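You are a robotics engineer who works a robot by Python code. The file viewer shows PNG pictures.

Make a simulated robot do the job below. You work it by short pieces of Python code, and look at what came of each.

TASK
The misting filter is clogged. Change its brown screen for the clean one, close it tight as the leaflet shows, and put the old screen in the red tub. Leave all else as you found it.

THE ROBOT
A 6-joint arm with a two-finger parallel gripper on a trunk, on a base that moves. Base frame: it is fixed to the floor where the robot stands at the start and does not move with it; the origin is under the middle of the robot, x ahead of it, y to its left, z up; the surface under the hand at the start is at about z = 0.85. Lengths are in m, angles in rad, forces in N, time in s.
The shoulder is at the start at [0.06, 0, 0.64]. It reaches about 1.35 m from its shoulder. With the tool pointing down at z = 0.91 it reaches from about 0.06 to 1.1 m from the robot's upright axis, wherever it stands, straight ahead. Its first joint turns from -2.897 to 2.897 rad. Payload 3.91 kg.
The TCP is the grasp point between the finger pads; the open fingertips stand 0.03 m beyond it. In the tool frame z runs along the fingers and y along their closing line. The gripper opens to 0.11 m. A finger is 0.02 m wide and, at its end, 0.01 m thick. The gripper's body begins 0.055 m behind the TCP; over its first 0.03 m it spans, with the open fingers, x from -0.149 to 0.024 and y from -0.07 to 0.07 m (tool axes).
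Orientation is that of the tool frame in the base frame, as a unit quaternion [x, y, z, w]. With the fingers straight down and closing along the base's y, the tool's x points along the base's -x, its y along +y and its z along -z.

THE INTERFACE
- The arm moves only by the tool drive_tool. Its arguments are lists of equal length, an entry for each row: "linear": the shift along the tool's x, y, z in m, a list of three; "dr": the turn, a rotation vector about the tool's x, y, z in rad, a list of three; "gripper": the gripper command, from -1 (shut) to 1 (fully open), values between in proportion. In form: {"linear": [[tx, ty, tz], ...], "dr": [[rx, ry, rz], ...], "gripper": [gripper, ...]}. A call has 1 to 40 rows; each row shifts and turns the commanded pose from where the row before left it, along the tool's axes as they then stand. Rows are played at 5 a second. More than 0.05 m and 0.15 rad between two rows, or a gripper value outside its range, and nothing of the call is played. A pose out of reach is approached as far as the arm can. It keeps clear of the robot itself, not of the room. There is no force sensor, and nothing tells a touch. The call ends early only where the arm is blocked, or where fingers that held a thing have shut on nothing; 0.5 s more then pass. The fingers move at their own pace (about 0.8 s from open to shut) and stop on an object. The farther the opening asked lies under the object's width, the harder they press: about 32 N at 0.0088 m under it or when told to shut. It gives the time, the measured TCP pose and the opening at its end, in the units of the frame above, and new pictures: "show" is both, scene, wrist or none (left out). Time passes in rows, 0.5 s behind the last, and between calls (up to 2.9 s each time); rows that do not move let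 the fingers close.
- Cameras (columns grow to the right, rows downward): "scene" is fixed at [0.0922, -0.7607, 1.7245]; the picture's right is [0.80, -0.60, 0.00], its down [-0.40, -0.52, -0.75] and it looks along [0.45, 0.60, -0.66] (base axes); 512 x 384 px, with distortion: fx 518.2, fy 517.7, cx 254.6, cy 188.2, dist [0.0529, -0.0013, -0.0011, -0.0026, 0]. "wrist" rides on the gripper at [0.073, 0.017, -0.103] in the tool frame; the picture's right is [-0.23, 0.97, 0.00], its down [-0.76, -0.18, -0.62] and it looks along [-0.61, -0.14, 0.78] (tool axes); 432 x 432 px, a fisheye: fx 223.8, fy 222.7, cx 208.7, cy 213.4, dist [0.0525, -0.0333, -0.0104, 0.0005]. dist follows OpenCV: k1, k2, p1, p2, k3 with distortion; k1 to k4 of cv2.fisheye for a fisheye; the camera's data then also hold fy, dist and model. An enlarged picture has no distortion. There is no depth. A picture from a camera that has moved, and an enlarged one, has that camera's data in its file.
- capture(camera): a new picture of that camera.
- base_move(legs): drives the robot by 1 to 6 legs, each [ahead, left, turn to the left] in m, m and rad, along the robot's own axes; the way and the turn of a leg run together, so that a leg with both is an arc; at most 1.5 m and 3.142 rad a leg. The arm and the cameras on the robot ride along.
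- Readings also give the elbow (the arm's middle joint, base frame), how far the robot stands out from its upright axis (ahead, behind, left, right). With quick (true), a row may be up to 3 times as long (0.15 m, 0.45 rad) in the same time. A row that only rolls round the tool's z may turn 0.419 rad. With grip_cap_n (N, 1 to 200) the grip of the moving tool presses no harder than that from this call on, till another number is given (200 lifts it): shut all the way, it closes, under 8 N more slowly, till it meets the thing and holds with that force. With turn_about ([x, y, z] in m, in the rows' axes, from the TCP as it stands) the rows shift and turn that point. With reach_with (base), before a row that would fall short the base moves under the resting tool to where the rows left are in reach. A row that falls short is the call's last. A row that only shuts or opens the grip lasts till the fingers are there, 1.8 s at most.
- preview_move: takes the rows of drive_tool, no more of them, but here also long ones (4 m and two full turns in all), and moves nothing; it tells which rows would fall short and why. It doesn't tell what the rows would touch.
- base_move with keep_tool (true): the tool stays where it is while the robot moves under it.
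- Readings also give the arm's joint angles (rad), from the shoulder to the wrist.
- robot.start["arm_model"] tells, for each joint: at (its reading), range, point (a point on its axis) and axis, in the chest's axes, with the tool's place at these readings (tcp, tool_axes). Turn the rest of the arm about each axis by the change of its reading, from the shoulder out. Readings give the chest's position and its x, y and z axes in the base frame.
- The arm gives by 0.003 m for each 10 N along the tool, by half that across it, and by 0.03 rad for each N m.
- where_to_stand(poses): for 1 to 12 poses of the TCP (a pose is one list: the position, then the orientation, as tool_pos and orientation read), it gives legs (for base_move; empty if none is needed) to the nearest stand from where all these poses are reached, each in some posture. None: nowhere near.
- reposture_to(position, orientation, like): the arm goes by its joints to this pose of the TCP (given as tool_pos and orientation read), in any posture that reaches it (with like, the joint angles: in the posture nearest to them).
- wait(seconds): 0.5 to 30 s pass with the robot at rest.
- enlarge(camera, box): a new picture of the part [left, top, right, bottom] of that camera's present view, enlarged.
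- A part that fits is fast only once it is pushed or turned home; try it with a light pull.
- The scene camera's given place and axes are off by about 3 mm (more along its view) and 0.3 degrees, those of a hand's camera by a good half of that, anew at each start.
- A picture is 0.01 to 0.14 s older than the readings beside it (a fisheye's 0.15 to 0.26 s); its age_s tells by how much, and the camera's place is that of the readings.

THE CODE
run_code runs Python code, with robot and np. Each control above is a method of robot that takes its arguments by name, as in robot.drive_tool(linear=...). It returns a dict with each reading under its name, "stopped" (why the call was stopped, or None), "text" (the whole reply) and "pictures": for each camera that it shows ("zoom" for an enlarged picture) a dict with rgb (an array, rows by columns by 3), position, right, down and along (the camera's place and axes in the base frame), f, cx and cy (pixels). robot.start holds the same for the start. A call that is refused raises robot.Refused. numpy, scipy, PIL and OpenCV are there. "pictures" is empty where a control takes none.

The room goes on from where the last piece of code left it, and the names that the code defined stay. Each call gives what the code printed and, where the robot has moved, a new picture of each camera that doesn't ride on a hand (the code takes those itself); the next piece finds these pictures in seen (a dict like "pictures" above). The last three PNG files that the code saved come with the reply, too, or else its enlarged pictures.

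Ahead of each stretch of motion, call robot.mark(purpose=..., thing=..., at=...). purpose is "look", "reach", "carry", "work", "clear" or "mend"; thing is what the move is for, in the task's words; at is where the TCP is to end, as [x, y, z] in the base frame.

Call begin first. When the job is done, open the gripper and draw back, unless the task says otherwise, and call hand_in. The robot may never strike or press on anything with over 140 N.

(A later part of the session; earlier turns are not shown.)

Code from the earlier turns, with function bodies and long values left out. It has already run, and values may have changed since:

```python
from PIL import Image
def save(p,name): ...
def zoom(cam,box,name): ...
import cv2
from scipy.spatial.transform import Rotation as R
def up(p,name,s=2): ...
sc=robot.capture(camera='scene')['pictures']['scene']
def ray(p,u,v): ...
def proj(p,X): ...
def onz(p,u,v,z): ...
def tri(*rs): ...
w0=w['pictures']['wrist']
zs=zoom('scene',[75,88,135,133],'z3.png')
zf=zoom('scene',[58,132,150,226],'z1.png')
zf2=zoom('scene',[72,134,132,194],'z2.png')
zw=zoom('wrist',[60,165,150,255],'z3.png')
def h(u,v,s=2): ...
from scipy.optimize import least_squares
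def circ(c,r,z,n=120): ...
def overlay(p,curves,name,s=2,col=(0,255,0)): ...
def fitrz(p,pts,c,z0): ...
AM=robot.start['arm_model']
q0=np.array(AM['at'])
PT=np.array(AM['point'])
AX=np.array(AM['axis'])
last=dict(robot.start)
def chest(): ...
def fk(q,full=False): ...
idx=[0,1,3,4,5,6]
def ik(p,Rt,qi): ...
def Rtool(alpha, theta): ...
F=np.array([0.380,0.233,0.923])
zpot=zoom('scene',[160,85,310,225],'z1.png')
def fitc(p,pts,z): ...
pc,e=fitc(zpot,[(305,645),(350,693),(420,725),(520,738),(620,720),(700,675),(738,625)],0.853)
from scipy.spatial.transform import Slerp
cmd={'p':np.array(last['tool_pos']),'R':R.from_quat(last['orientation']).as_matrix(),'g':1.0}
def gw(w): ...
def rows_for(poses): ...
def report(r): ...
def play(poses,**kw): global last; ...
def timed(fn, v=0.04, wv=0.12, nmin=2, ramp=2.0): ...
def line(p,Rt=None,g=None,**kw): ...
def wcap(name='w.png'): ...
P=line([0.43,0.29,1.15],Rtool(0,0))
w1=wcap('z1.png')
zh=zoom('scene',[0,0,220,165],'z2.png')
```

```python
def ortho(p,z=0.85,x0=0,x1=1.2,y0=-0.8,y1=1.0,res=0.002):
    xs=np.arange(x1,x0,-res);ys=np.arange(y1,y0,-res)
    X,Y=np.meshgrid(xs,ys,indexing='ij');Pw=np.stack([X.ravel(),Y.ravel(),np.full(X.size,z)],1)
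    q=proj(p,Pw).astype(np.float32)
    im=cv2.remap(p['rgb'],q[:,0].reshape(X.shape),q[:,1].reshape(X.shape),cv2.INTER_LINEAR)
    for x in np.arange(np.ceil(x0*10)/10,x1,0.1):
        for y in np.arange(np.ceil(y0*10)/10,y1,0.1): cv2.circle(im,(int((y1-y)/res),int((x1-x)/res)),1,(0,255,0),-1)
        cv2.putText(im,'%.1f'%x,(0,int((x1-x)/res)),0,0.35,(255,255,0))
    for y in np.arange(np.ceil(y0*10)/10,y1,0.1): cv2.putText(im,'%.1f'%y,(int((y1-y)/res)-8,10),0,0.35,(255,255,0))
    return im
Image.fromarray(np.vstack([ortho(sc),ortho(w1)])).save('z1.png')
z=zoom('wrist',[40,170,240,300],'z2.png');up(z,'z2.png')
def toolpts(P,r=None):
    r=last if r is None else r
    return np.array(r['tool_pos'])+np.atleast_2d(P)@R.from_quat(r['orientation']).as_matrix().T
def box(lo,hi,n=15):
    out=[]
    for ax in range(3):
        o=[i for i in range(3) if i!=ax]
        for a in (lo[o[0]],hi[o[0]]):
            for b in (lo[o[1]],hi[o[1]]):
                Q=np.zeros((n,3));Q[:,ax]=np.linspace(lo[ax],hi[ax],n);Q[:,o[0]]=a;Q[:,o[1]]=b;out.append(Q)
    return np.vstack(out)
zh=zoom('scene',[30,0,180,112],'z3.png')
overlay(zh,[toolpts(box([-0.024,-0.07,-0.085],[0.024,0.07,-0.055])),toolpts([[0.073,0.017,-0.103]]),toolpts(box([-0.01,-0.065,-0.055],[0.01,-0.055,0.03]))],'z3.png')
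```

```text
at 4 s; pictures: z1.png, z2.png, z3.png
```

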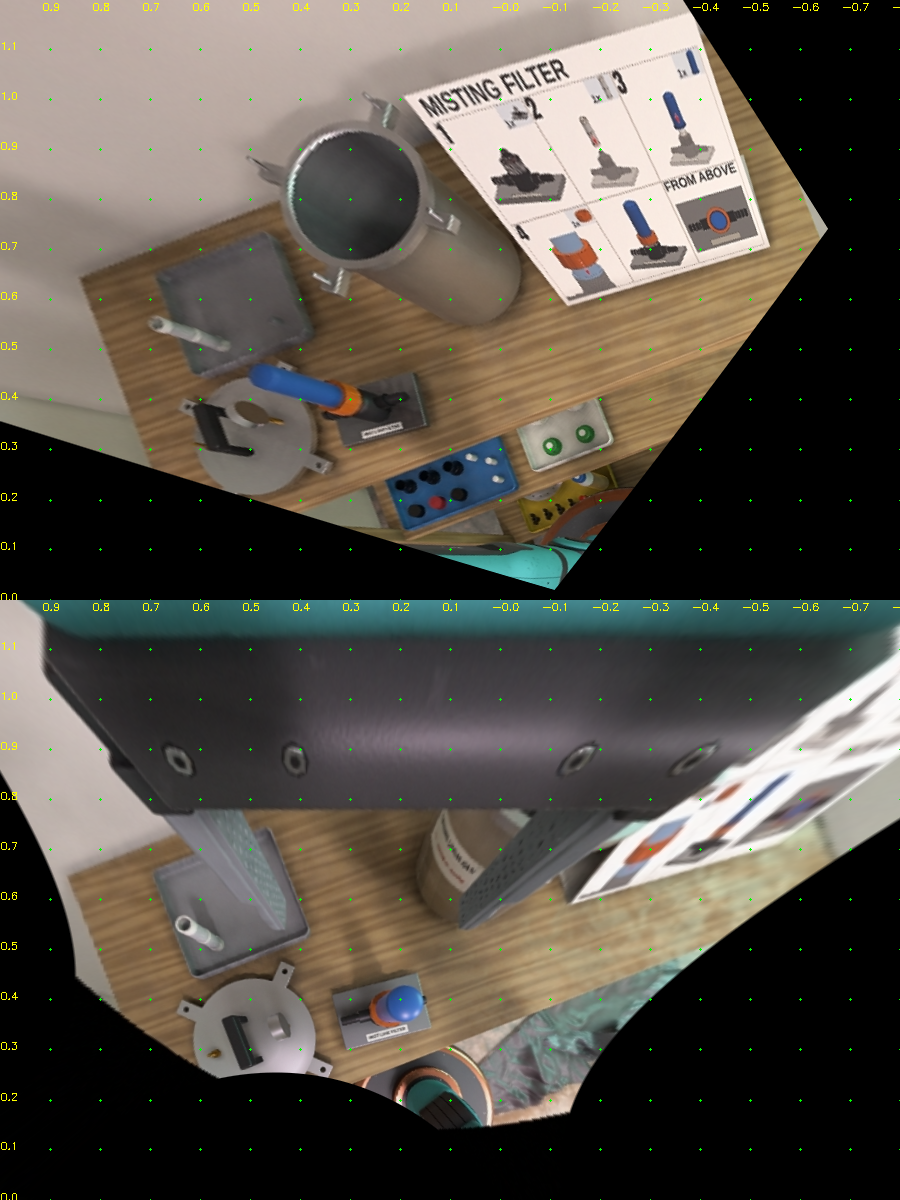

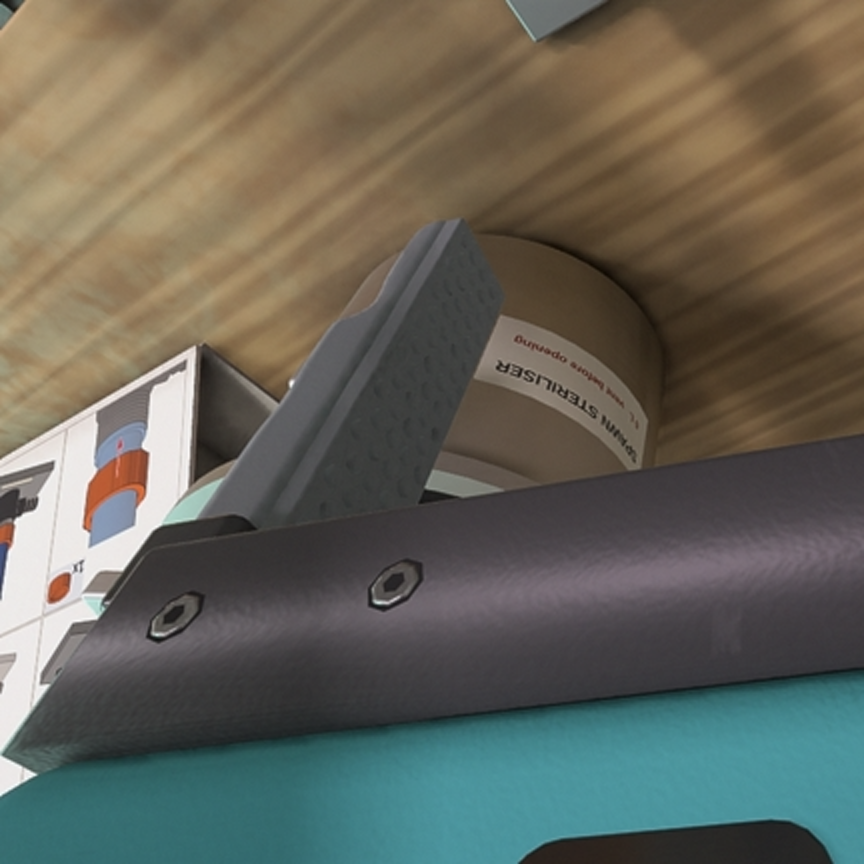

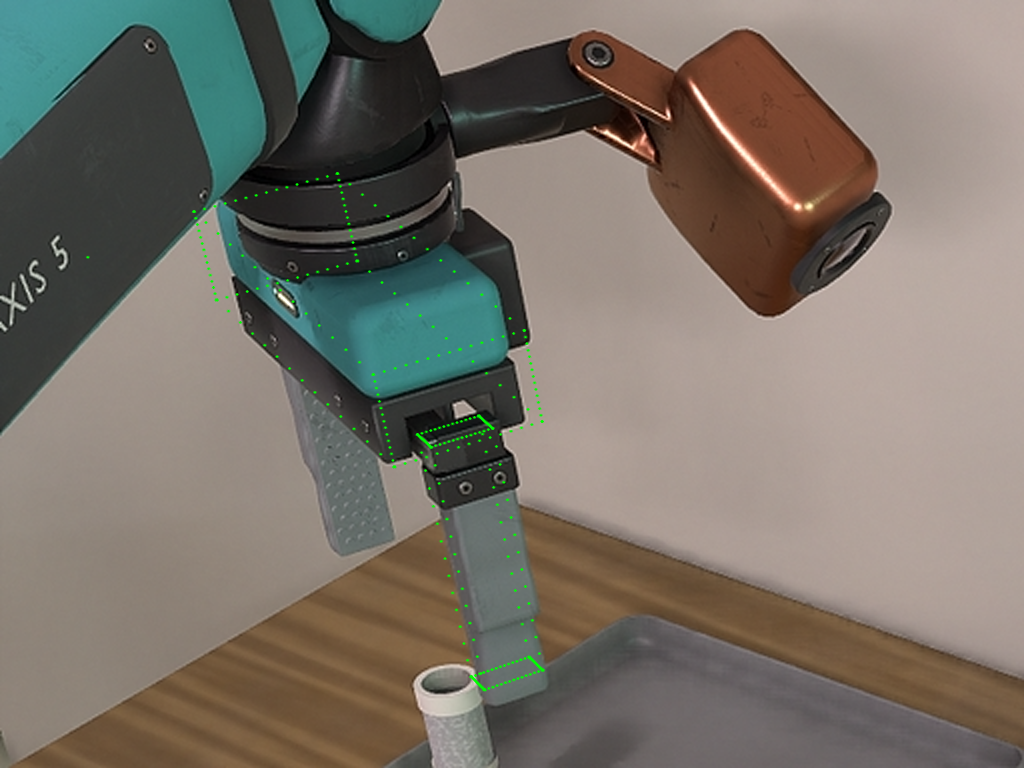

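```python
r1=dict(last)
wa=zoom('wrist',[110,22,240,152],'z1.png');up(wa,'z1.png')
wa2=zoom('wrist',[122,55,196,129],'z2.png');up(wa2,'z2.png')
wa3=zoom('wrist',[335,107,391,163],'z3.png');up(wa3,'z3.png')
print({k:v for k,v in wa2.items() if k!='rgb'}); print(last['text'])
```

```text
{'position': array([0.3548, 0.3066, 1.2551]), 'right': array([ 0.227 ,  0.9739, -0.    ]), 'down': array([ 0.7627, -0.1778,  0.6219]), 'along': array([ 0.6057, -0.1412, -0.7831]), 'f': 861.3, 'cx': 451.9, 'cy': 772.9, 'age_s': 0.184}
time_s: 3.6
tool_pos: [0.4287, 0.2899, 1.1508]
orientation: [0.0, 1.0, 0.0, -0.001]
grip_width: 0.11
joint angles: [-0.667, -0.192, 0.0, 1.614, 0.0, 1.719, 0.667]
elbow: [0.0052, -0.0397, 1.2291]
joints allow a turn about the tool's z of: [2.269, -3.665]
robot x, y, heading: [-0.0036, 0.005, 0.001]
stands out: [0.58, 0.305, 0.359, 0.305]
chest position: [0.0612, 0.0001, 0.6393]
chest axes: [[1.0, 0.0, -0.0018], [0.0, 1.0, -0.0006], [0.0018, 0.0006, 1.0]]
at 4 s; pictures: z1.png, z2.png, z3.png
```

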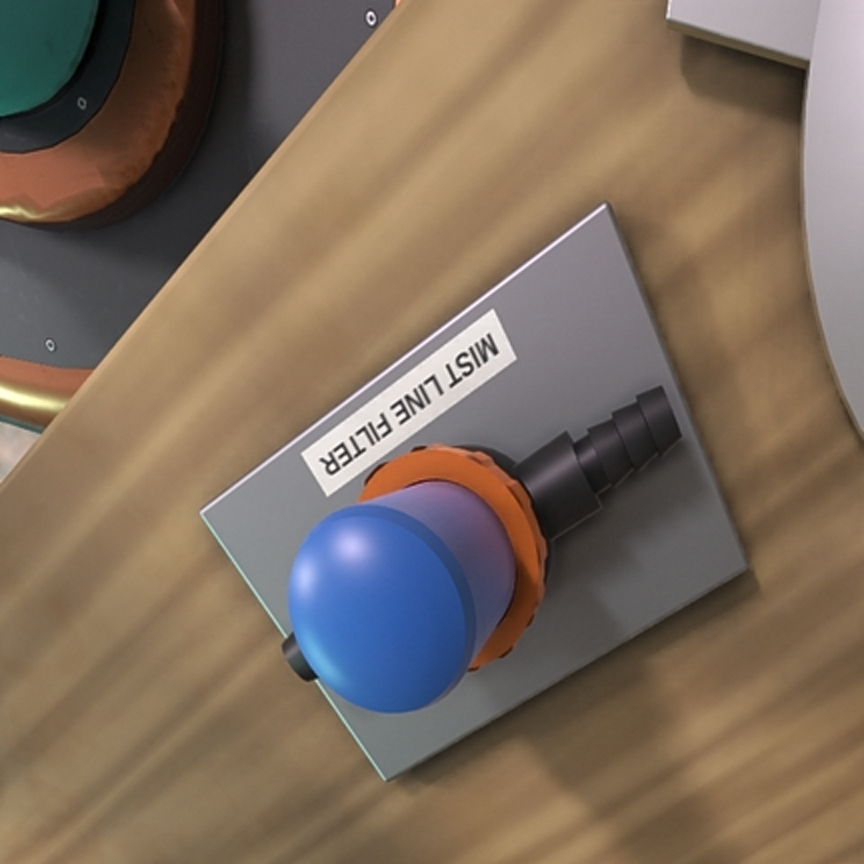

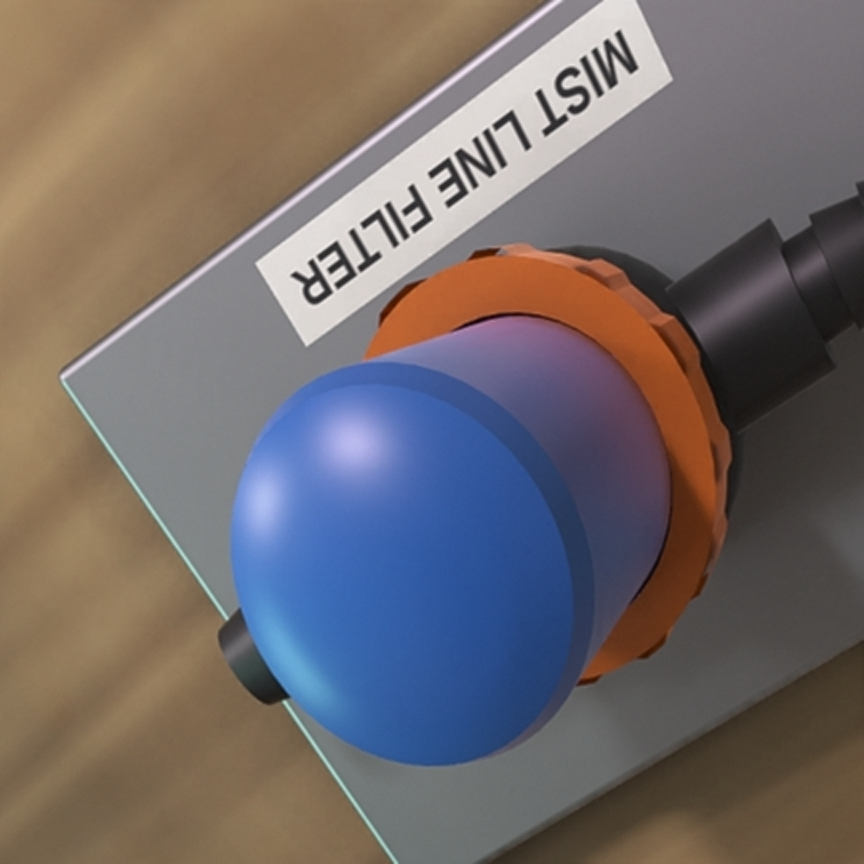

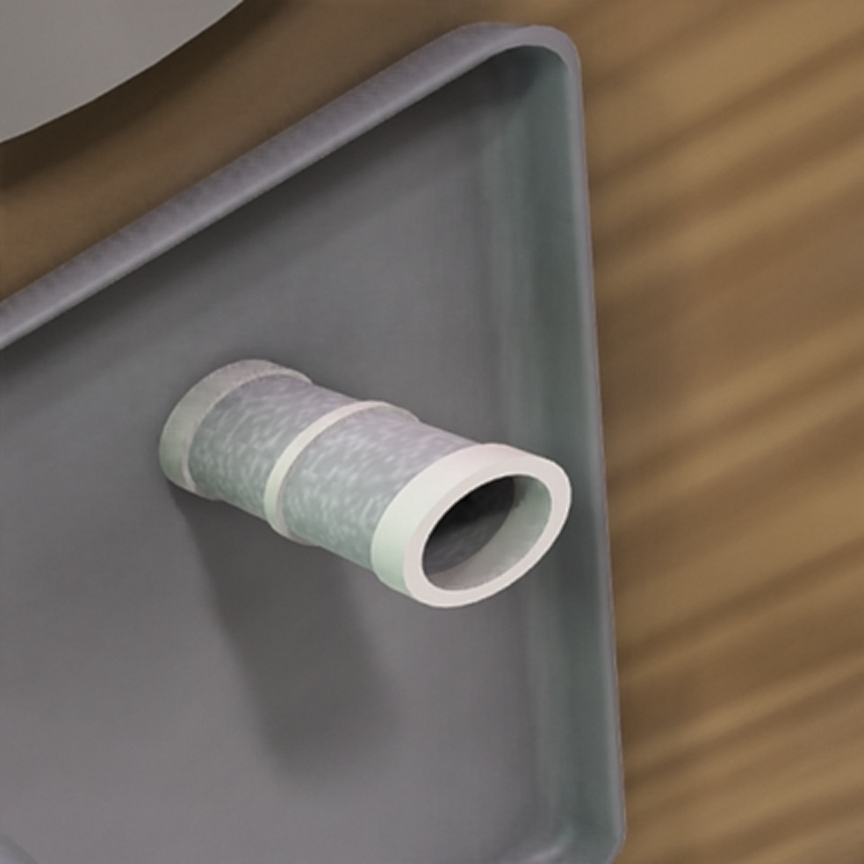

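```python
obs={'cFR':[(zf,(571,735)),(zw,(174,385)),(wa,(200,514))],
'cFL':[(zf,(210,498)),(zw,(566,167)),(wa,(606,203))],
'cBR':[(zf,(849,540)),(wa,(386,781))],
'cBL':[(wa,(749,568)),(zw,(799,428))],
'l1':[(zf,(309,547)),(zw,(465,241)),(wa,(494,308))],
'l2':[(zf,(346,521)),(zw,(498,276)),(wa,(518,358))],
'l3':[(zf,(518,633)),(zw,(311,376)),(wa,(327,497))],
'l4':[(zf,(480,659)),(zw,(279,344)),(wa,(301,454))]}
T={}
for k,v in obs.items():
    T[k],e=tri(*[ray(p,*h(*a)) for p,a in v]);print(k,T[k],e)
for z in (0.858,0.86,0.862):
    C=np.array([onz(wa,*h(*a),z) for a in [(200,514),(606,203),(749,568),(386,781)]]);print(z,C.mean(0),np.linalg.norm(C-np.roll(C,1,0),axis=1))
print('bowl shoulder',fitc(wa2,[(370,362),(450,375),(530,440),(585,540),(593,620),(560,710),(440,766),(300,700),(231,540),(270,420)],1.016))
print('ring',fitc(wa2,[(367,355),(420,286),(470,262),(560,266),(640,315),(700,400),(716,500),(700,590),(665,640),(610,673)],0.934))
top=[(404,570),(425,515),(475,470),(530,455),(565,472),(570,510),(535,565),(480,600),(435,606)]
for z in (0.92,0.925,0.93): print(z,fitc(wa3,top,z), fitc(zs,[(281,210),(300,180),(370,161),(430,172),(443,195),(420,226),(360,244),(300,235)],z))
def RB(alpha,theta): return Rtool(alpha,theta)@np.diag([-1,-1,1.])
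F=np.array([0.380,0.233,0.923])
q=np.array(last['joint angles']);q[6]=2.4
for al in range(90,301,20):
    Rt=RB(al,40); q,e=ik(F-0.025*Rt[:,2],Rt,q); print(al,q,round(e,4),fk(q,True)[2][[3,5]].round(3).tolist())
```

```text
cFR [0.3495 0.1411 0.8584] [0.0012, 0.0022, 0.0023]
cFL [0.306  0.3062 0.8579] [0.0026, 0.0029, 0.0039]
cBR [0.4549 0.1697 0.855 ] [0.0001, 0.0001]
cBL [0.4094 0.337  0.8679] [0.0, 0.0]
l1 [0.3212 0.2644 0.8593] [0.0023, 0.003, 0.0036]
l2 [0.3348 0.2682 0.8598] [0.0023, 0.003, 0.0035]
l3 [0.3554 0.189  0.86  ] [0.0016, 0.0027, 0.0027]
l4 [0.3419 0.1857 0.8597] [0.0015, 0.0027, 0.0027]
0.858 [0.3789 0.2399 0.858 ] [0.1102 0.1724 0.1114 0.1726]
0.86 [0.3788 0.2403 0.86  ] [0.1097 0.1715 0.1109 0.1717]
0.862 [0.3786 0.2406 0.862 ] [0.1091 0.1707 0.1103 0.1708]
bowl shoulder (array([0.3785, 0.2394, 0.0218]), np.float64(0.00031252854410293573))
ring (array([0.3787, 0.2405, 0.0291]), np.float64(0.000304919734236523))
0.92 (array([0.519 , 0.5775, 0.0144]), np.float64(0.0003116092698340154)) (array([0.5171, 0.5684, 0.0137]), np.float64(0.0005369331901612911))
0.925 (array([0.5165, 0.5734, 0.0142]), np.float64(0.00030695977327632566)) (array([0.5145, 0.5601, 0.0137]), np.float64(0.0005335961281064412))
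0.93 (array([0.5141, 0.5694, 0.014 ]), np.float64(0.00030231027670494896)) (array([0.5119, 0.5518, 0.0136]), np.float64(0.0005302590660044293))
90 [-0.8749 -0.1347  0.      2.0378 -0.4369  1.79    2.472 ] 0.0 [[0.039, -0.028, 1.234], [0.38, 0.381, 1.099]]
110 [-0.9469 -0.2005  0.      2.097  -0.5643  1.6696  2.2357] 0.0 [[0.018, -0.061, 1.23], [0.329, 0.372, 1.099]]
130 [-0.9978 -0.2826  0.      2.1642 -0.6635  1.5182  1.9956] 0.0 [[-0.005, -0.104, 1.222], [0.285, 0.346, 1.099]]
150 [-1.0155 -0.3762  0.      2.232  -0.723   1.3347  1.7329] 0.0 [[-0.032, -0.151, 1.208], [0.252, 0.307, 1.099]]
170 [-0.9819 -0.4722  0.      2.292  -0.7151  1.1167  1.4131] 0.0 [[-0.066, -0.192, 1.189], [0.234, 0.259, 1.099]]
190 [-0.8769 -0.5543  0.      2.336  -0.572   0.877   0.965 ] 0.0 [[-0.114, -0.212, 1.168], [0.234, 0.207, 1.099]]
210 [-0.6986 -0.5991  0.      2.3573 -0.176   0.7011  0.2688] 0.0 [[-0.166, -0.192, 1.155], [0.252, 0.159, 1.099]]
230 [-0.496  -0.5884  0.      2.3522  0.3534  0.7476 -0.5592] 0.0 [[-0.195, -0.14, 1.159], [0.285, 0.12, 1.099]]
250 [-0.3422 -0.5271  0.      2.3217  0.6449  0.9647 -1.1524] 0.0 [[-0.183, -0.089, 1.175], [0.329, 0.094, 1.099]]
270 [-0.2656 -0.4375  0.      2.2707  0.7263  1.2006 -1.5409] 0.0 [[-0.141, -0.057, 1.196], [0.38, 0.085, 1.099]]
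290 [-0.2534 -0.341   0.      2.2068  0.7043  1.4059 -1.8338] 0.0 [[-0.089, -0.041, 1.214], [0.431, 0.094, 1.099]]
at 4 s; pictures: none, as the robot has not moved
```

```python
Rm=R.from_quat(r1['orientation']).as_matrix();tp=np.array(r1['tool_pos'])
def on_tool_y(p,a,y):
    o,d=ray(p,*h(*a));o=Rm.T@(o-tp);d=Rm.T@d;return o+d*(y-o[1])/d[1]
for n,a,y in [('tipL',(485,703),-0.065),('tipR',(548,688),-0.065),('body bl',(387,462),-0.066),('body br',(525,422),-0.066),('plate',(528,340),-0.05),('plate top',(510,240),-0.05),('hous bottom',(765,316),-0.02),('hous near',(648,185),-0.02),('hous top',(690,70),-0.02),('hous far',(810,205),-0.02),('lens',(845,245),0),('hinge',(598,52),-0.012),('bracket',(452,155),-0.01)]:
    print(n,on_tool_y(zh,a,y))
def solid(lo,hi,d=0.005):
    g=[np.linspace(lo[i],hi[i],max(2,int((hi[i]-lo[i])/d)+1)) for i in range(3)]
    Pn=np.stack(np.meshgrid(*g,indexing='ij'),-1).reshape(-1,3)
    m=np.any((np.abs(Pn-np.array(lo))<1e-9)|(np.abs(Pn-np.array(hi))<1e-9),1);return Pn[m]
def sph(c,r,n=300):
    i=np.arange(n)+.5;ph=np.arccos(1-2*i/n);t=np.pi*(1+5**.5)*i
    return np.array(c)+r*np.stack([np.cos(t)*np.sin(ph),np.sin(t)*np.sin(ph),np.cos(ph)],1)
HAND={'body':solid([-0.024,-0.07,-0.10],[0.024,0.07,-0.055]),'plate':solid([-0.036,-0.05,-0.115],[-0.02,0.05,-0.07]),
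 'housing':solid([-0.16,-0.025,-0.15],[-0.085,0.025,-0.06],0.01),'bracket':solid([-0.1,-0.015,-0.16],[-0.03,0.015,-0.125],0.01),
 'flange':sph([0,0,-0.13],0.042),'wrist':sph([0,0,-0.205],0.06),'cam':sph([0.073,0.017,-0.103],0.02,80)}
def fingers(g):
    w=(g+1)/2*0.11/2
    return np.vstack([solid([-0.011,w,-0.055],[0.011,w+0.014,0.03]),solid([-0.011,-w-0.014,-0.055],[0.011,-w,0.03])])
F=np.array([0.3787,0.2400,0.923])
OBS={'bowl':(F[0],F[1],0.0212,1.029),'ring':(F[0],F[1],0.0295,0.935),'pot':(0.654,0.066,0.12,1.042),'lug':(0.518,0.104,0.024,1.065),'lug2':(0.696,0.203,0.024,1.065),'gauge':(0.352,0.418,0.03,0.94),'handle':(0.32,0.52,0.06,0.925),'lid':(0.32,0.49,0.16,0.87),'screen':(0.516,0.573,0.0145,0.926),'bench':(0,0,5,0.85)}
def clear(poses,skip=(),thr=0.03):
    out={}
    for k,(p,Rt,g) in enumerate(poses):
        parts=dict(HAND,fingers=fingers(g))
        for pn,Pn in parts.items():
            W=p+Pn@Rt.T
            for on,(x,y,r,zt) in OBS.items():
                if on in skip: continue
                dr=np.hypot(W[:,0]-x,W[:,1]-y)-r;dz=W[:,2]-zt
                d=np.where((dr<0)&(dz<0),np.maximum(dr,dz),np.hypot(np.maximum(dr,0),np.maximum(dz,0))).min()
                if d<out.get((pn,on),(thr,))[0]: out[(pn,on)]=(round(float(d),4),k)
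    print('clearance',out)
def preview(poses):
    st=max(1,int(np.ceil(len(poses)/40)));ps=poses[::-1][::st][::-1]
    L,D,G=rows_for(ps);r=robot.preview_move(linear=L,dr=D,gripper=G);print(r['text'])
def spline(wps,**kw):
    # through waypoints (p,R,g) from the commanded pose, corners rounded
    W=[(cmd['p'].copy(),cmd['R'].copy(),cmd['g'])]+[(np.array(a,float),b,g) for a,b,g in wps]
    d=np.r_[0,np.cumsum([max(np.linalg.norm(b[0]-a[0]),R.from_matrix(a[1].T@b[1]).magnitude()*0.25,1e-4) for a,b in zip(W,W[1:])])]
    rad=kw.pop('rad',0.03)
    Qs=[R.from_matrix(W[0][1]).as_quat()]
    for a in W[1:]:
        qq=R.from_matrix(a[1]).as_quat();Qs.append(qq if qq@Qs[-1]>0 else -qq)
    V=np.array([np.r_[a[0],qq,a[2]] for a,qq in zip(W,Qs)])
    def lin(t): return np.array([np.interp(t,d,V[:,j]) for j in range(8)])
    def fn(s):
        t=s*d[-1];v=lin(t)
        for i in range(1,len(W)-1):
            b=min(rad,(d[i]-d[i-1])/2,(d[i+1]-d[i])/2)
            if abs(t-d[i])<b:
                u=(t-d[i]+b)/(2*b);v=(1-u)**2*lin(d[i]-b)+2*u*(1-u)*V[i]+u*u*lin(d[i]+b)
        return v[:3],R.from_quat(v[3:7]).as_matrix(),float(np.clip(v[7],-1,1))
    return timed(fn,**kw)
TH=40;GO=0.025
def ringpose(al,z,g,back=0.0,c=None):
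    c=F if c is None else c
    Rt=RB(al,TH);return (np.array([c[0],c[1],z])-(GO+back)*Rt[:,2],Rt,g)
for a0 in (90,100):
    pre=ringpose(a0,0.923,gw(0.09),0.075)
    P=spline([([0.385,0.335,1.08],RB(a0+20,25),gw(0.1)),pre]);print(len(P));clear(P)
    Q=[ringpose(a,0.923,gw(0.06)) for a in range(a0,291,10)];clear(Q)
    preview(P+Q)
```

```text
tipL [ 0.0107 -0.065   0.0349]
tipR [-0.0106 -0.065   0.0372]
body bl [ 0.0245 -0.066  -0.0548]
body br [-0.0202 -0.066  -0.0541]
plate [-0.0321 -0.05   -0.0714]
plate top [-0.0326 -0.05   -0.1037]
hous bottom [-0.1246 -0.02   -0.0409]
hous near [-0.0917 -0.02   -0.0948]
hous top [-0.1117 -0.02   -0.1271]
hous far [-0.1461 -0.02   -0.0736]
lens [-0.1662  0.     -0.0468]
hinge [-0.086  -0.012  -0.1364]
bracket [-0.0344 -0.01   -0.116 ]
17
clearance {}
clearance {('body', 'bowl'): (0.0118, 0), ('plate', 'bowl'): (0.0123, 20), ('housing', 'bowl'): (0.0138, 20), ('cam', 'gauge'): (0.0167, 2), ('fingers', 'bowl'): (0.0088, 0), ('fingers', 'ring'): (0.0005, 0), ('wrist', 'lug'): (0.0137, 20)}
every row is in reach
15
clearance {}
clearance {('body', 'bowl'): (0.0118, 0), ('plate', 'bowl'): (0.0123, 19), ('housing', 'bowl'): (0.0138, 19), ('cam', 'gauge'): (0.0167, 1), ('fingers', 'bowl'): (0.0088, 0), ('fingers', 'ring'): (0.0005, 0), ('wrist', 'lug'): (0.0137, 19)}
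every row is in reach
at 4 s; pictures: scene
```

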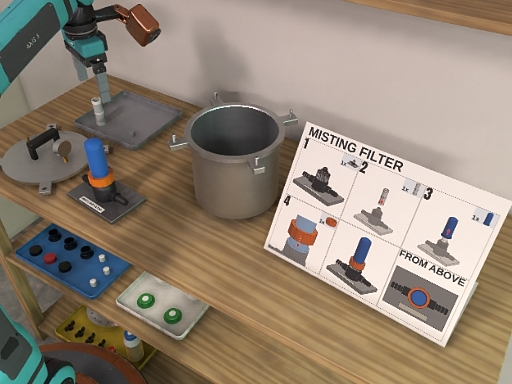

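```python
A0=90
robot.mark(purpose='reach',thing='ring nut of the misting filter',at=ringpose(A0,0.923,0)[0].tolist())
pre=ringpose(A0,0.923,gw(0.085),0.06)
P=spline([([0.385,0.335,1.08],RB(A0+20,25),gw(0.1)),pre]);clear(P)
r=play(P);r2=dict(r)
w2=wcap('z1.png')
zh2=zoom('scene',[10,30,200,220],'z2.png');up(zh2,'z2.png')
```

```text
clearance {('fingers', 'bowl'): (0.0291, 16)}
t 7.6 stopped None pos [0.3777, 0.2937, 0.9868] err mm [-1.  -0.9 -1.3] rot err deg [-0.02 -0.03 -0.08] w 0.0861 q [-0.932, -0.099, 0.0, 1.916, -0.417, 1.89, 2.491]
at 8 s; pictures: scene, z1.png, z2.png
```

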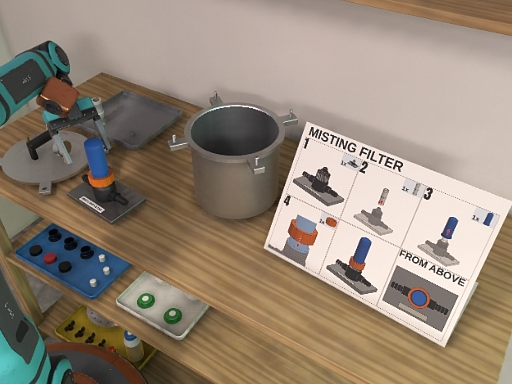

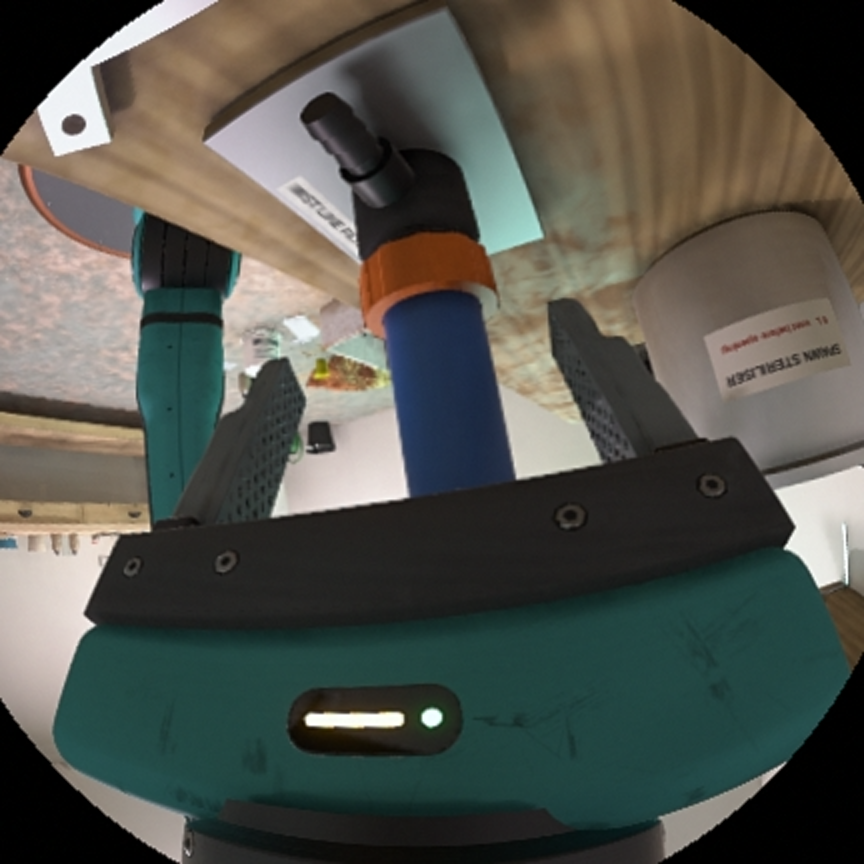

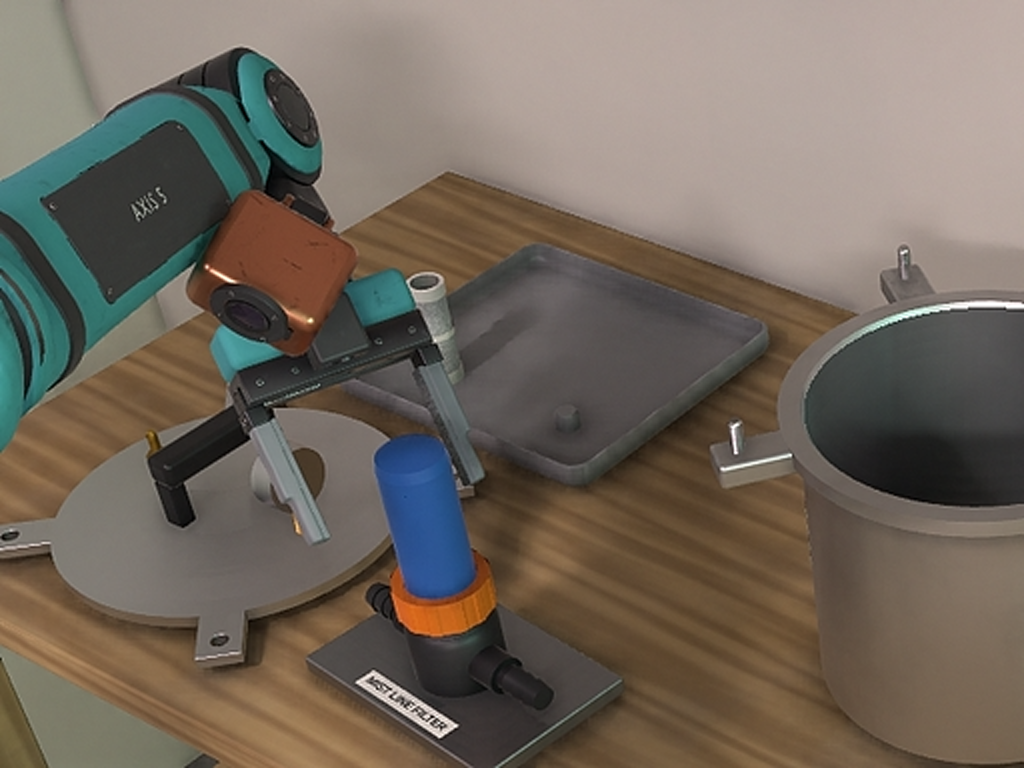

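```python
wb=zoom('wrist',[95,0,280,185],'z1.png');up(wb,'z1.png')
wb2=zoom('wrist',[145,105,290,250],'z2.png');up(wb2,'z2.png')
z=zoom('wrist',[0,110,215,325],'z3.png');Image.fromarray(cv2.resize(z['rgb'][::-1,::-1],None,fx=2,fy=2,interpolation=cv2.INTER_CUBIC)).save('z3.png')
```

```text
at 8 s; pictures: z1.png, z2.png, z3.png
```

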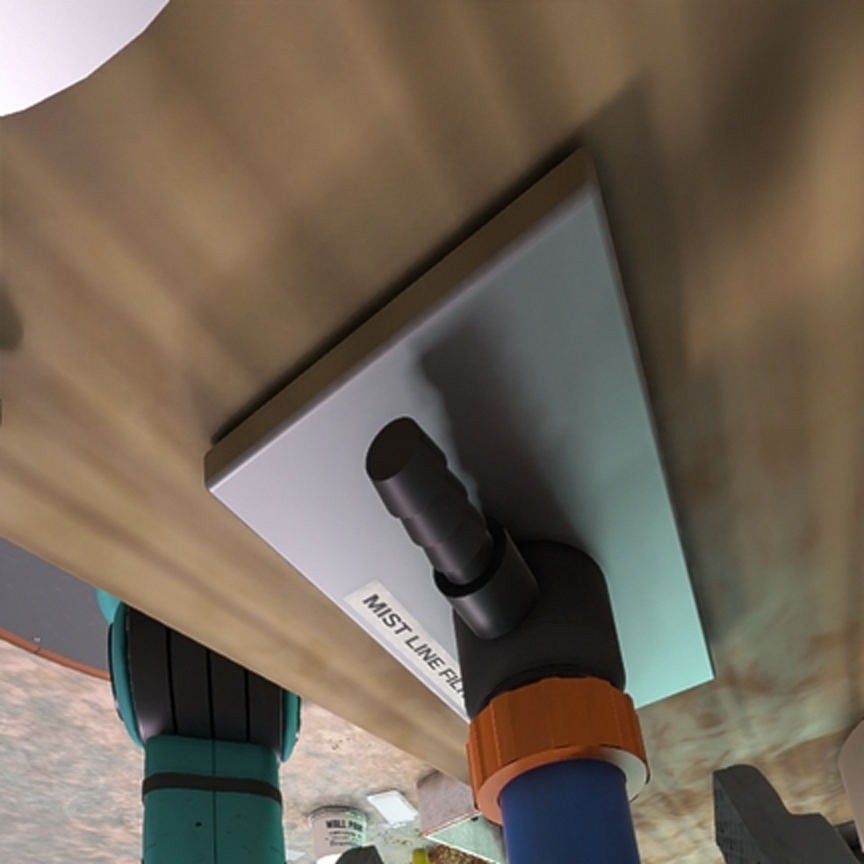

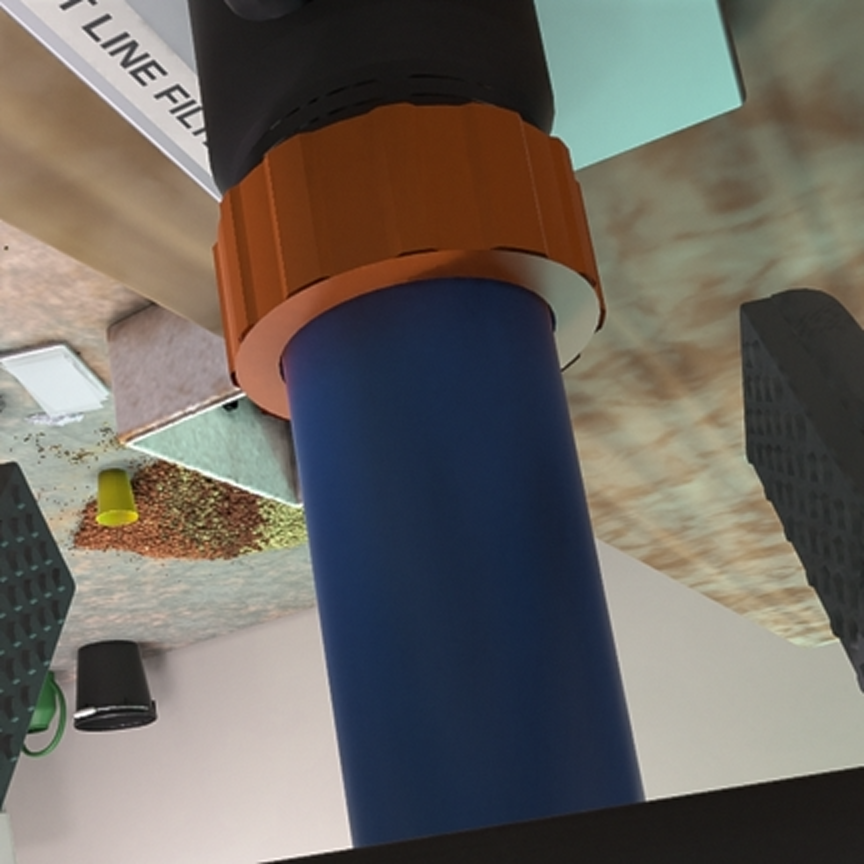

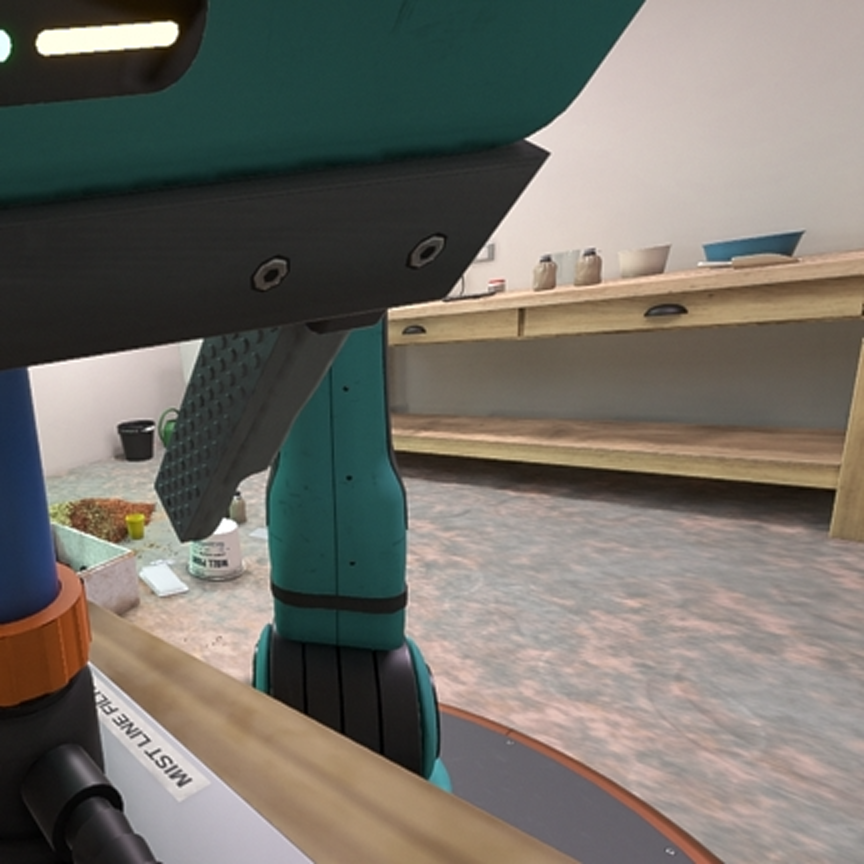

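```python
r0=dict(robot.start)
VIEW={id(zw):0,id(wa):1,id(wa2):1,id(wa3):1,id(wb):2,id(wb2):2,id(w1):1,id(w2):2,id(w0):0}
READ={0:r0,1:r1,2:r2}
CAL={'s':np.zeros(6),'w':np.zeros(6),'v':{}}
def cray(p,a,cal=None,s=2):
    cal=CAL if cal is None else cal
    key=(id(p),a,s)
    if key not in RC: RC[key]=(p,)+ray(p,*h(*a,s))
    _,o,d=RC[key]
    if id(p) not in VIEW and p['position'][2]>1.7:
        c=cal['s'];return o+c[:3],d+np.cross(c[3:],d)
    k=VIEW[id(p)];rd=READ[k];Rt=R.from_quat(rd['orientation']).as_matrix();tp=np.array(rd['tool_pos'])
    c=cal['w'];o=o+Rt@c[:3];d=d+np.cross(Rt@c[3:],d)
    v=cal['v'].get(k,np.zeros(6))
    return o+v[:3]+np.cross(v[3:],o-tp),d+np.cross(v[3:],d)
RC={}
obs['cFL'].append((wb,(208,489)));obs['cBR'].append((wb,(714,680)));obs['cBL'].append((wb,(599,189)));obs['l1'].append((wb,(342,598)));obs['l2'].append((wb,(378,579)))
# circles about the filter axis: name -> list of (picture, points)
cobs={'ringtop':[(zf2,[(332,500),(345,550),(395,585),(470,593),(555,575),(612,540),(648,485),(635,437),(595,410)]),(wa2,[(367,355),(420,286),(470,262),(560,266),(640,315),(700,400),(716,500),(700,590),(665,640),(610,673)]),(wb2,[(236,365),(250,328),(300,288),(350,266),(397,255),(470,250),(550,259),(585,280),(600,310),(580,350),(260,407)])],
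'ringbot':[(zf2,[(362,640),(415,675),(490,686),(575,666),(633,630),(667,578)]),(wb2,[(245,177),(330,125),(365,111),(440,104),(535,125)])],
'shoulder':[(zf2,[(290,180),(320,200),(380,210),(440,198),(490,172),(520,130)]),(wa2,[(370,362),(450,375),(530,440),(585,540),(593,620)])]}
sobs={'bowl':[(wb2,[(290,410),(316,600),(352,840),(559,370),(597,545),(645,795)]),(zf2,[(300,230),(358,458),(541,215),(588,405)])]}
INIT={'ringtop':[0.0285,0.934],'ringbot':[0.0285,0.912],'shoulder':[0.021,1.016]}
def bundle(extra=None):
    names=list(obs);cn=list(cobs);sn=list(sobs);vs=sorted(READ)
    x0=np.r_[F[:2],np.zeros(12+6*len(vs)),np.ravel([T[k] for k in names]),np.ravel([INIT[k] for k in cn]),[0.021]*len(sn)]
    def un(x):
        cal={'s':x[2:8],'w':x[8:14],'v':{k:x[14+6*i:20+6*i] for i,k in enumerate(vs)}};j=14+6*len(vs)
        Pn=x[j:j+3*len(names)].reshape(-1,3);j+=3*len(names);C=x[j:j+2*len(cn)].reshape(-1,2);j+=2*len(cn)
        return x[:2],cal,Pn,C,x[j:]
    def res(x):
        c,cal,Pn,C,S=un(x);out=[cal['s']/np.array([.004]*3+[.005]*3),cal['w']/np.array([.0015]*3+[.003]*3)]
        for k in vs: out.append(cal['v'][k]/np.array([.0005]*3+[.0015]*3))
        for n,X in zip(names,Pn):
            for p,a in obs[n]:
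                o,d=cray(p,a,cal);out.append(np.cross(X-o,d)/(0.0006 if n[0]=='c' else 0.00025))
        pl=[i for i,n in enumerate(names) if n[0] in 'cl'];out.append((Pn[pl,2]-Pn[pl,2].mean())/0.0004)
        out.append((Pn[:4,:2].mean(0)-c)/0.0005)
        for n,(rr,zz) in zip(cn,C):
            for p,pts in cobs[n]:
                for a in pts:
                    o,d=cray(p,a,cal);X=o+d*(zz-o[2])/d[2];out.append([(np.linalg.norm(X[:2]-c)-rr)/0.0005])
        for n,rr in zip(sn,S):
            for p,pts in sobs[n]:
                for a in pts:
                    o,d=cray(p,a,cal);e=c-o[:2];out.append([(abs(e[0]*d[1]-e[1]*d[0])/np.hypot(d[0],d[1])-rr)/0.0003])
        if extra: out.append(extra(c,cal))
        return np.concatenate(out)
    s=least_squares(res,x0,x_scale=0.001);c,cal,Pn,C,S=un(s.x);sd=np.sqrt(np.diag(np.linalg.inv(s.jac.T@s.jac)))
    print('axis',c,'sd',sd[:2],'cost',round(2*s.cost,1),len(s.fun));print(cal);print(dict(zip(names,Pn)));print(dict(zip(cn,C)),dict(zip(sn,S)))
    CAL.update(cal);return c
c=bundle()
```

```text
axis [0.3811 0.2405] sd [0.0007 0.0008] cost 66.2 183
{'s': array([ 0.0006,  0.0042, -0.0002,  0.0044, -0.0026,  0.001 ]), 'w': array([-0.0022, -0.0005,  0.0009,  0.0005, -0.0006,  0.0003]), 'v': {0: array([-0.0003,  0.0002,  0.    , -0.0001,  0.0007, -0.0004]), 1: array([ 0.0003, -0.0002, -0.0002, -0.    , -0.0007, -0.0011]), 2: array([-0.0001, -0.0001,  0.0002,  0.0001,  0.0009,  0.0012])}}
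{'cFR': array([0.3504, 0.1453, 0.8657]), 'cFL': array([0.3073, 0.3083, 0.8656]), 'cBR': array([0.4545, 0.1723, 0.8659]), 'cBL': array([0.4126, 0.3359, 0.8661]), 'l1': array([0.3223, 0.267 , 0.8661]), 'l2': array([0.336 , 0.2706, 0.8665]), 'l3': array([0.3563, 0.1925, 0.8666]), 'l4': array([0.3429, 0.1893, 0.8663])}
{'ringtop': array([0.0288, 0.9379]), 'ringbot': array([0.0291, 0.9161]), 'shoulder': array([0.0212, 1.0203])} {'bowl': np.float64(0.021015053759414228)}
at 8 s; pictures: none, as the robot has not moved
```

```python
def cproj_pic(p):
    # picture with the calibrated pose
    q=dict(p)
    if id(p) not in VIEW and p['position'][2]>1.7:
        dp=CAL['s'][:3];dr=CAL['s'][3:]
    else:
        k=VIEW[id(p)];rd=READ[k];Rt=R.from_quat(rd['orientation']).as_matrix();v=CAL['v'].get(k,np.zeros(6))
        dp=Rt@CAL['w'][:3]+v[:3]+np.cross(v[3:],p['position']-np.array(rd['tool_pos']));dr=Rt@CAL['w'][3:]+v[3:]
    q['position']=p['position']+dp
    for k in('right','down','along'): q[k]=R.from_rotvec(dr).apply(p[k])
    return q
fl=zoom('wrist',[35,170,185,320],'z1.png');fr=zoom('wrist',[260,135,410,285],'z2.png');VIEW[id(fl)]=2;VIEW[id(fr)]=2
wv=r2['grip_width']/2
cur=[toolpts(box([-0.01,wv,-0.055],[0.01,wv+0.01,0.03])),toolpts(box([-0.01,-wv-0.01,-0.055],[0.01,-wv,0.03])),toolpts(box([-0.024,-0.07,-0.085],[0.024,0.07,-0.055],40))]
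overlay(fl,cur,'z1.png');overlay(fr,cur,'z2.png')
for p,rd in((w0,r0),(w1,r1),(w2,r2)):
    Rt=R.from_quat(rd['orientation']).as_matrix();print(Rt.T@(p['position']-np.array(rd['tool_pos'])),Rt.T@p['right'],Rt.T@p['along'])
```

```text
[ 0.0727  0.0171 -0.1025] [-0.2295  0.9733 -0.0008] [-0.6058 -0.1423  0.7829]
[ 0.0741  0.0167 -0.1042] [-0.227   0.9739 -0.0005] [-0.6073 -0.1412  0.7819]
[ 0.0721  0.0157 -0.1052] [-0.2287  0.9735 -0.0014] [-0.6078 -0.1417  0.7814]
at 8 s; pictures: z1.png, z2.png
```

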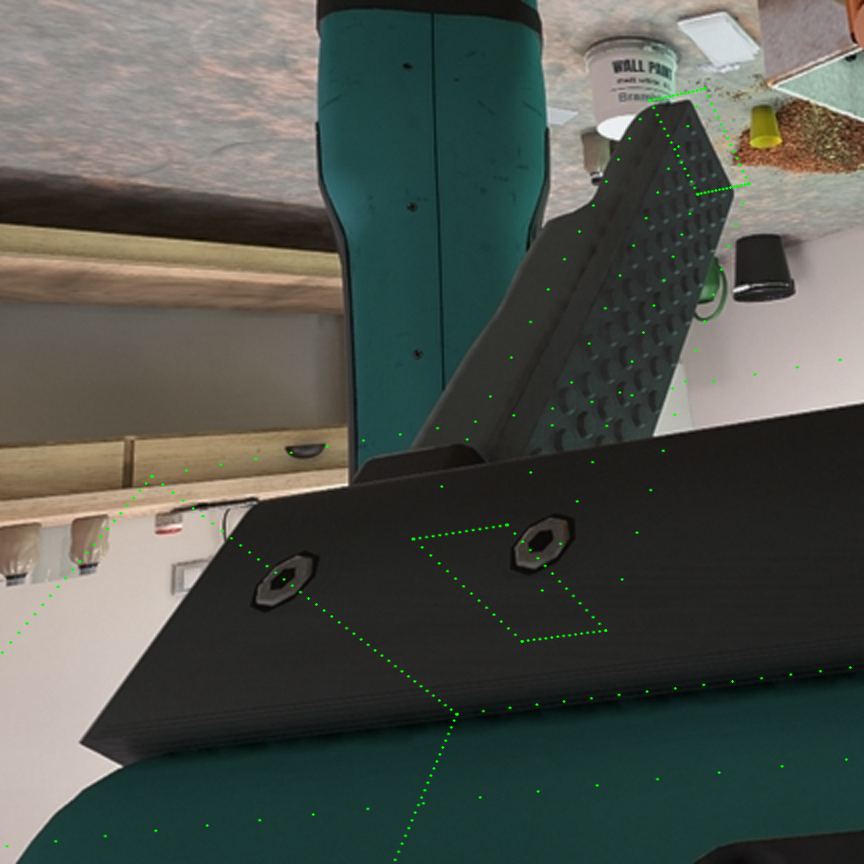

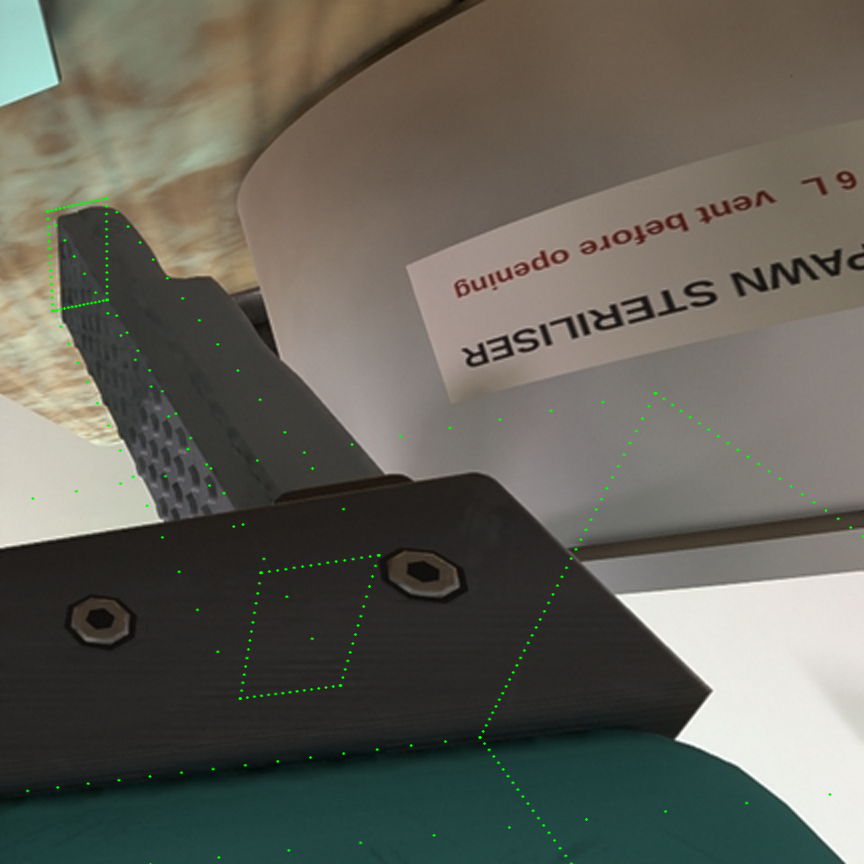

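```python
rc=robot.capture(camera='wrist');print(rc['text']);print(cmd['p'])
Rt=R.from_quat(rc['orientation']).as_matrix() if 'orientation' in rc else None
p=rc['pictures']['wrist'];print(p['position'],w2['position'])
if Rt is not None: print(Rt.T@(p['position']-np.array(rc['tool_pos'])),Rt.T@p['right'],Rt.T@p['along'])
for p,(cp_,cR_) in ((w0,(np.array(r0['tool_pos']),R.from_quat(r0['orientation']).as_matrix())),(w1,(np.array([0.43,0.29,1.15]),Rtool(0,0))),(w2,(cmd['p'],cmd['R']))):
    print(cR_.T@(p['position']-cp_),cR_.T@p['right'],cR_.T@p['along'])
```

```text
taken
[0.3787 0.2946 0.9881]
[0.3935 0.4165 1.021 ] [0.3935 0.4165 1.021 ]
[ 0.0727  0.0171 -0.1025] [-0.2295  0.9733 -0.0008] [-0.6058 -0.1423  0.7829]
[ 0.0752  0.0166 -0.1051] [-0.227   0.9739  0.    ] [-0.6057 -0.1412  0.7831]
[ 0.0722  0.0148 -0.1035] [-0.23    0.9732 -0.001 ] [-0.6079 -0.1429  0.7811]
at 8 s; pictures: none, as the robot has not moved
```

```python
rw=robot.wait(seconds=0.5);print(rw['text']);report(rw)
p=robot.capture(camera='wrist')['pictures']['wrist'];print(p['position'])
Rt=R.from_quat(rw['orientation']).as_matrix()
print(Rt.T@(p['position']-np.array(rw['tool_pos'])),Rt.T@p['right'],Rt.T@p['along'])
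wb3=robot.enlarge(camera='wrist',box=[145,105,290,250])['pictures']['zoom']
g1=cv2.cvtColor(wb2['rgb'],cv2.COLOR_RGB2GRAY).astype(np.float32)[20:220,80:330];g2=cv2.cvtColor(wb3['rgb'],cv2.COLOR_RGB2GRAY).astype(np.float32)[20:220,80:330]
print(cv2.phaseCorrelate(g1,g2))
```

```text
time_s: 8.1
tool_pos: [0.3778, 0.2937, 0.9868]
orientation: [0.665, 0.663, -0.242, 0.243]
grip_width: 0.0861
joint angles: [-0.932, -0.099, 0.0, 1.916, -0.415, 1.89, 2.491]
elbow: [0.0538, -0.0102, 1.2335]
robot x, y, heading: [-0.0036, 0.005, 0.001]
stands out: [0.444, 0.305, 0.495, 0.305]
chest position: [0.0613, 0.0005, 0.6393]
chest axes: [[1.0, 0.0, -0.0019], [0.0, 1.0, -0.0012], [0.0019, 0.0012, 1.0]]
t 8.1 stopped None pos [0.3778, 0.2937, 0.9868] err mm [-0.9 -0.9 -1.3] rot err deg [-0.13 -0.13 -0.12] w 0.0861 q [-0.932, -0.099, 0.0, 1.916, -0.415, 1.89, 2.491]
[0.3937 0.4165 1.0211]
[ 0.0718  0.0157 -0.1054] [-0.2273  0.9738  0.0009] [-0.6059 -0.1423  0.7827]
((1.0018241465381124, 0.35040818209073166), 0.9232498767089844)
at 8 s; pictures: scene, 056_zoom.png
```

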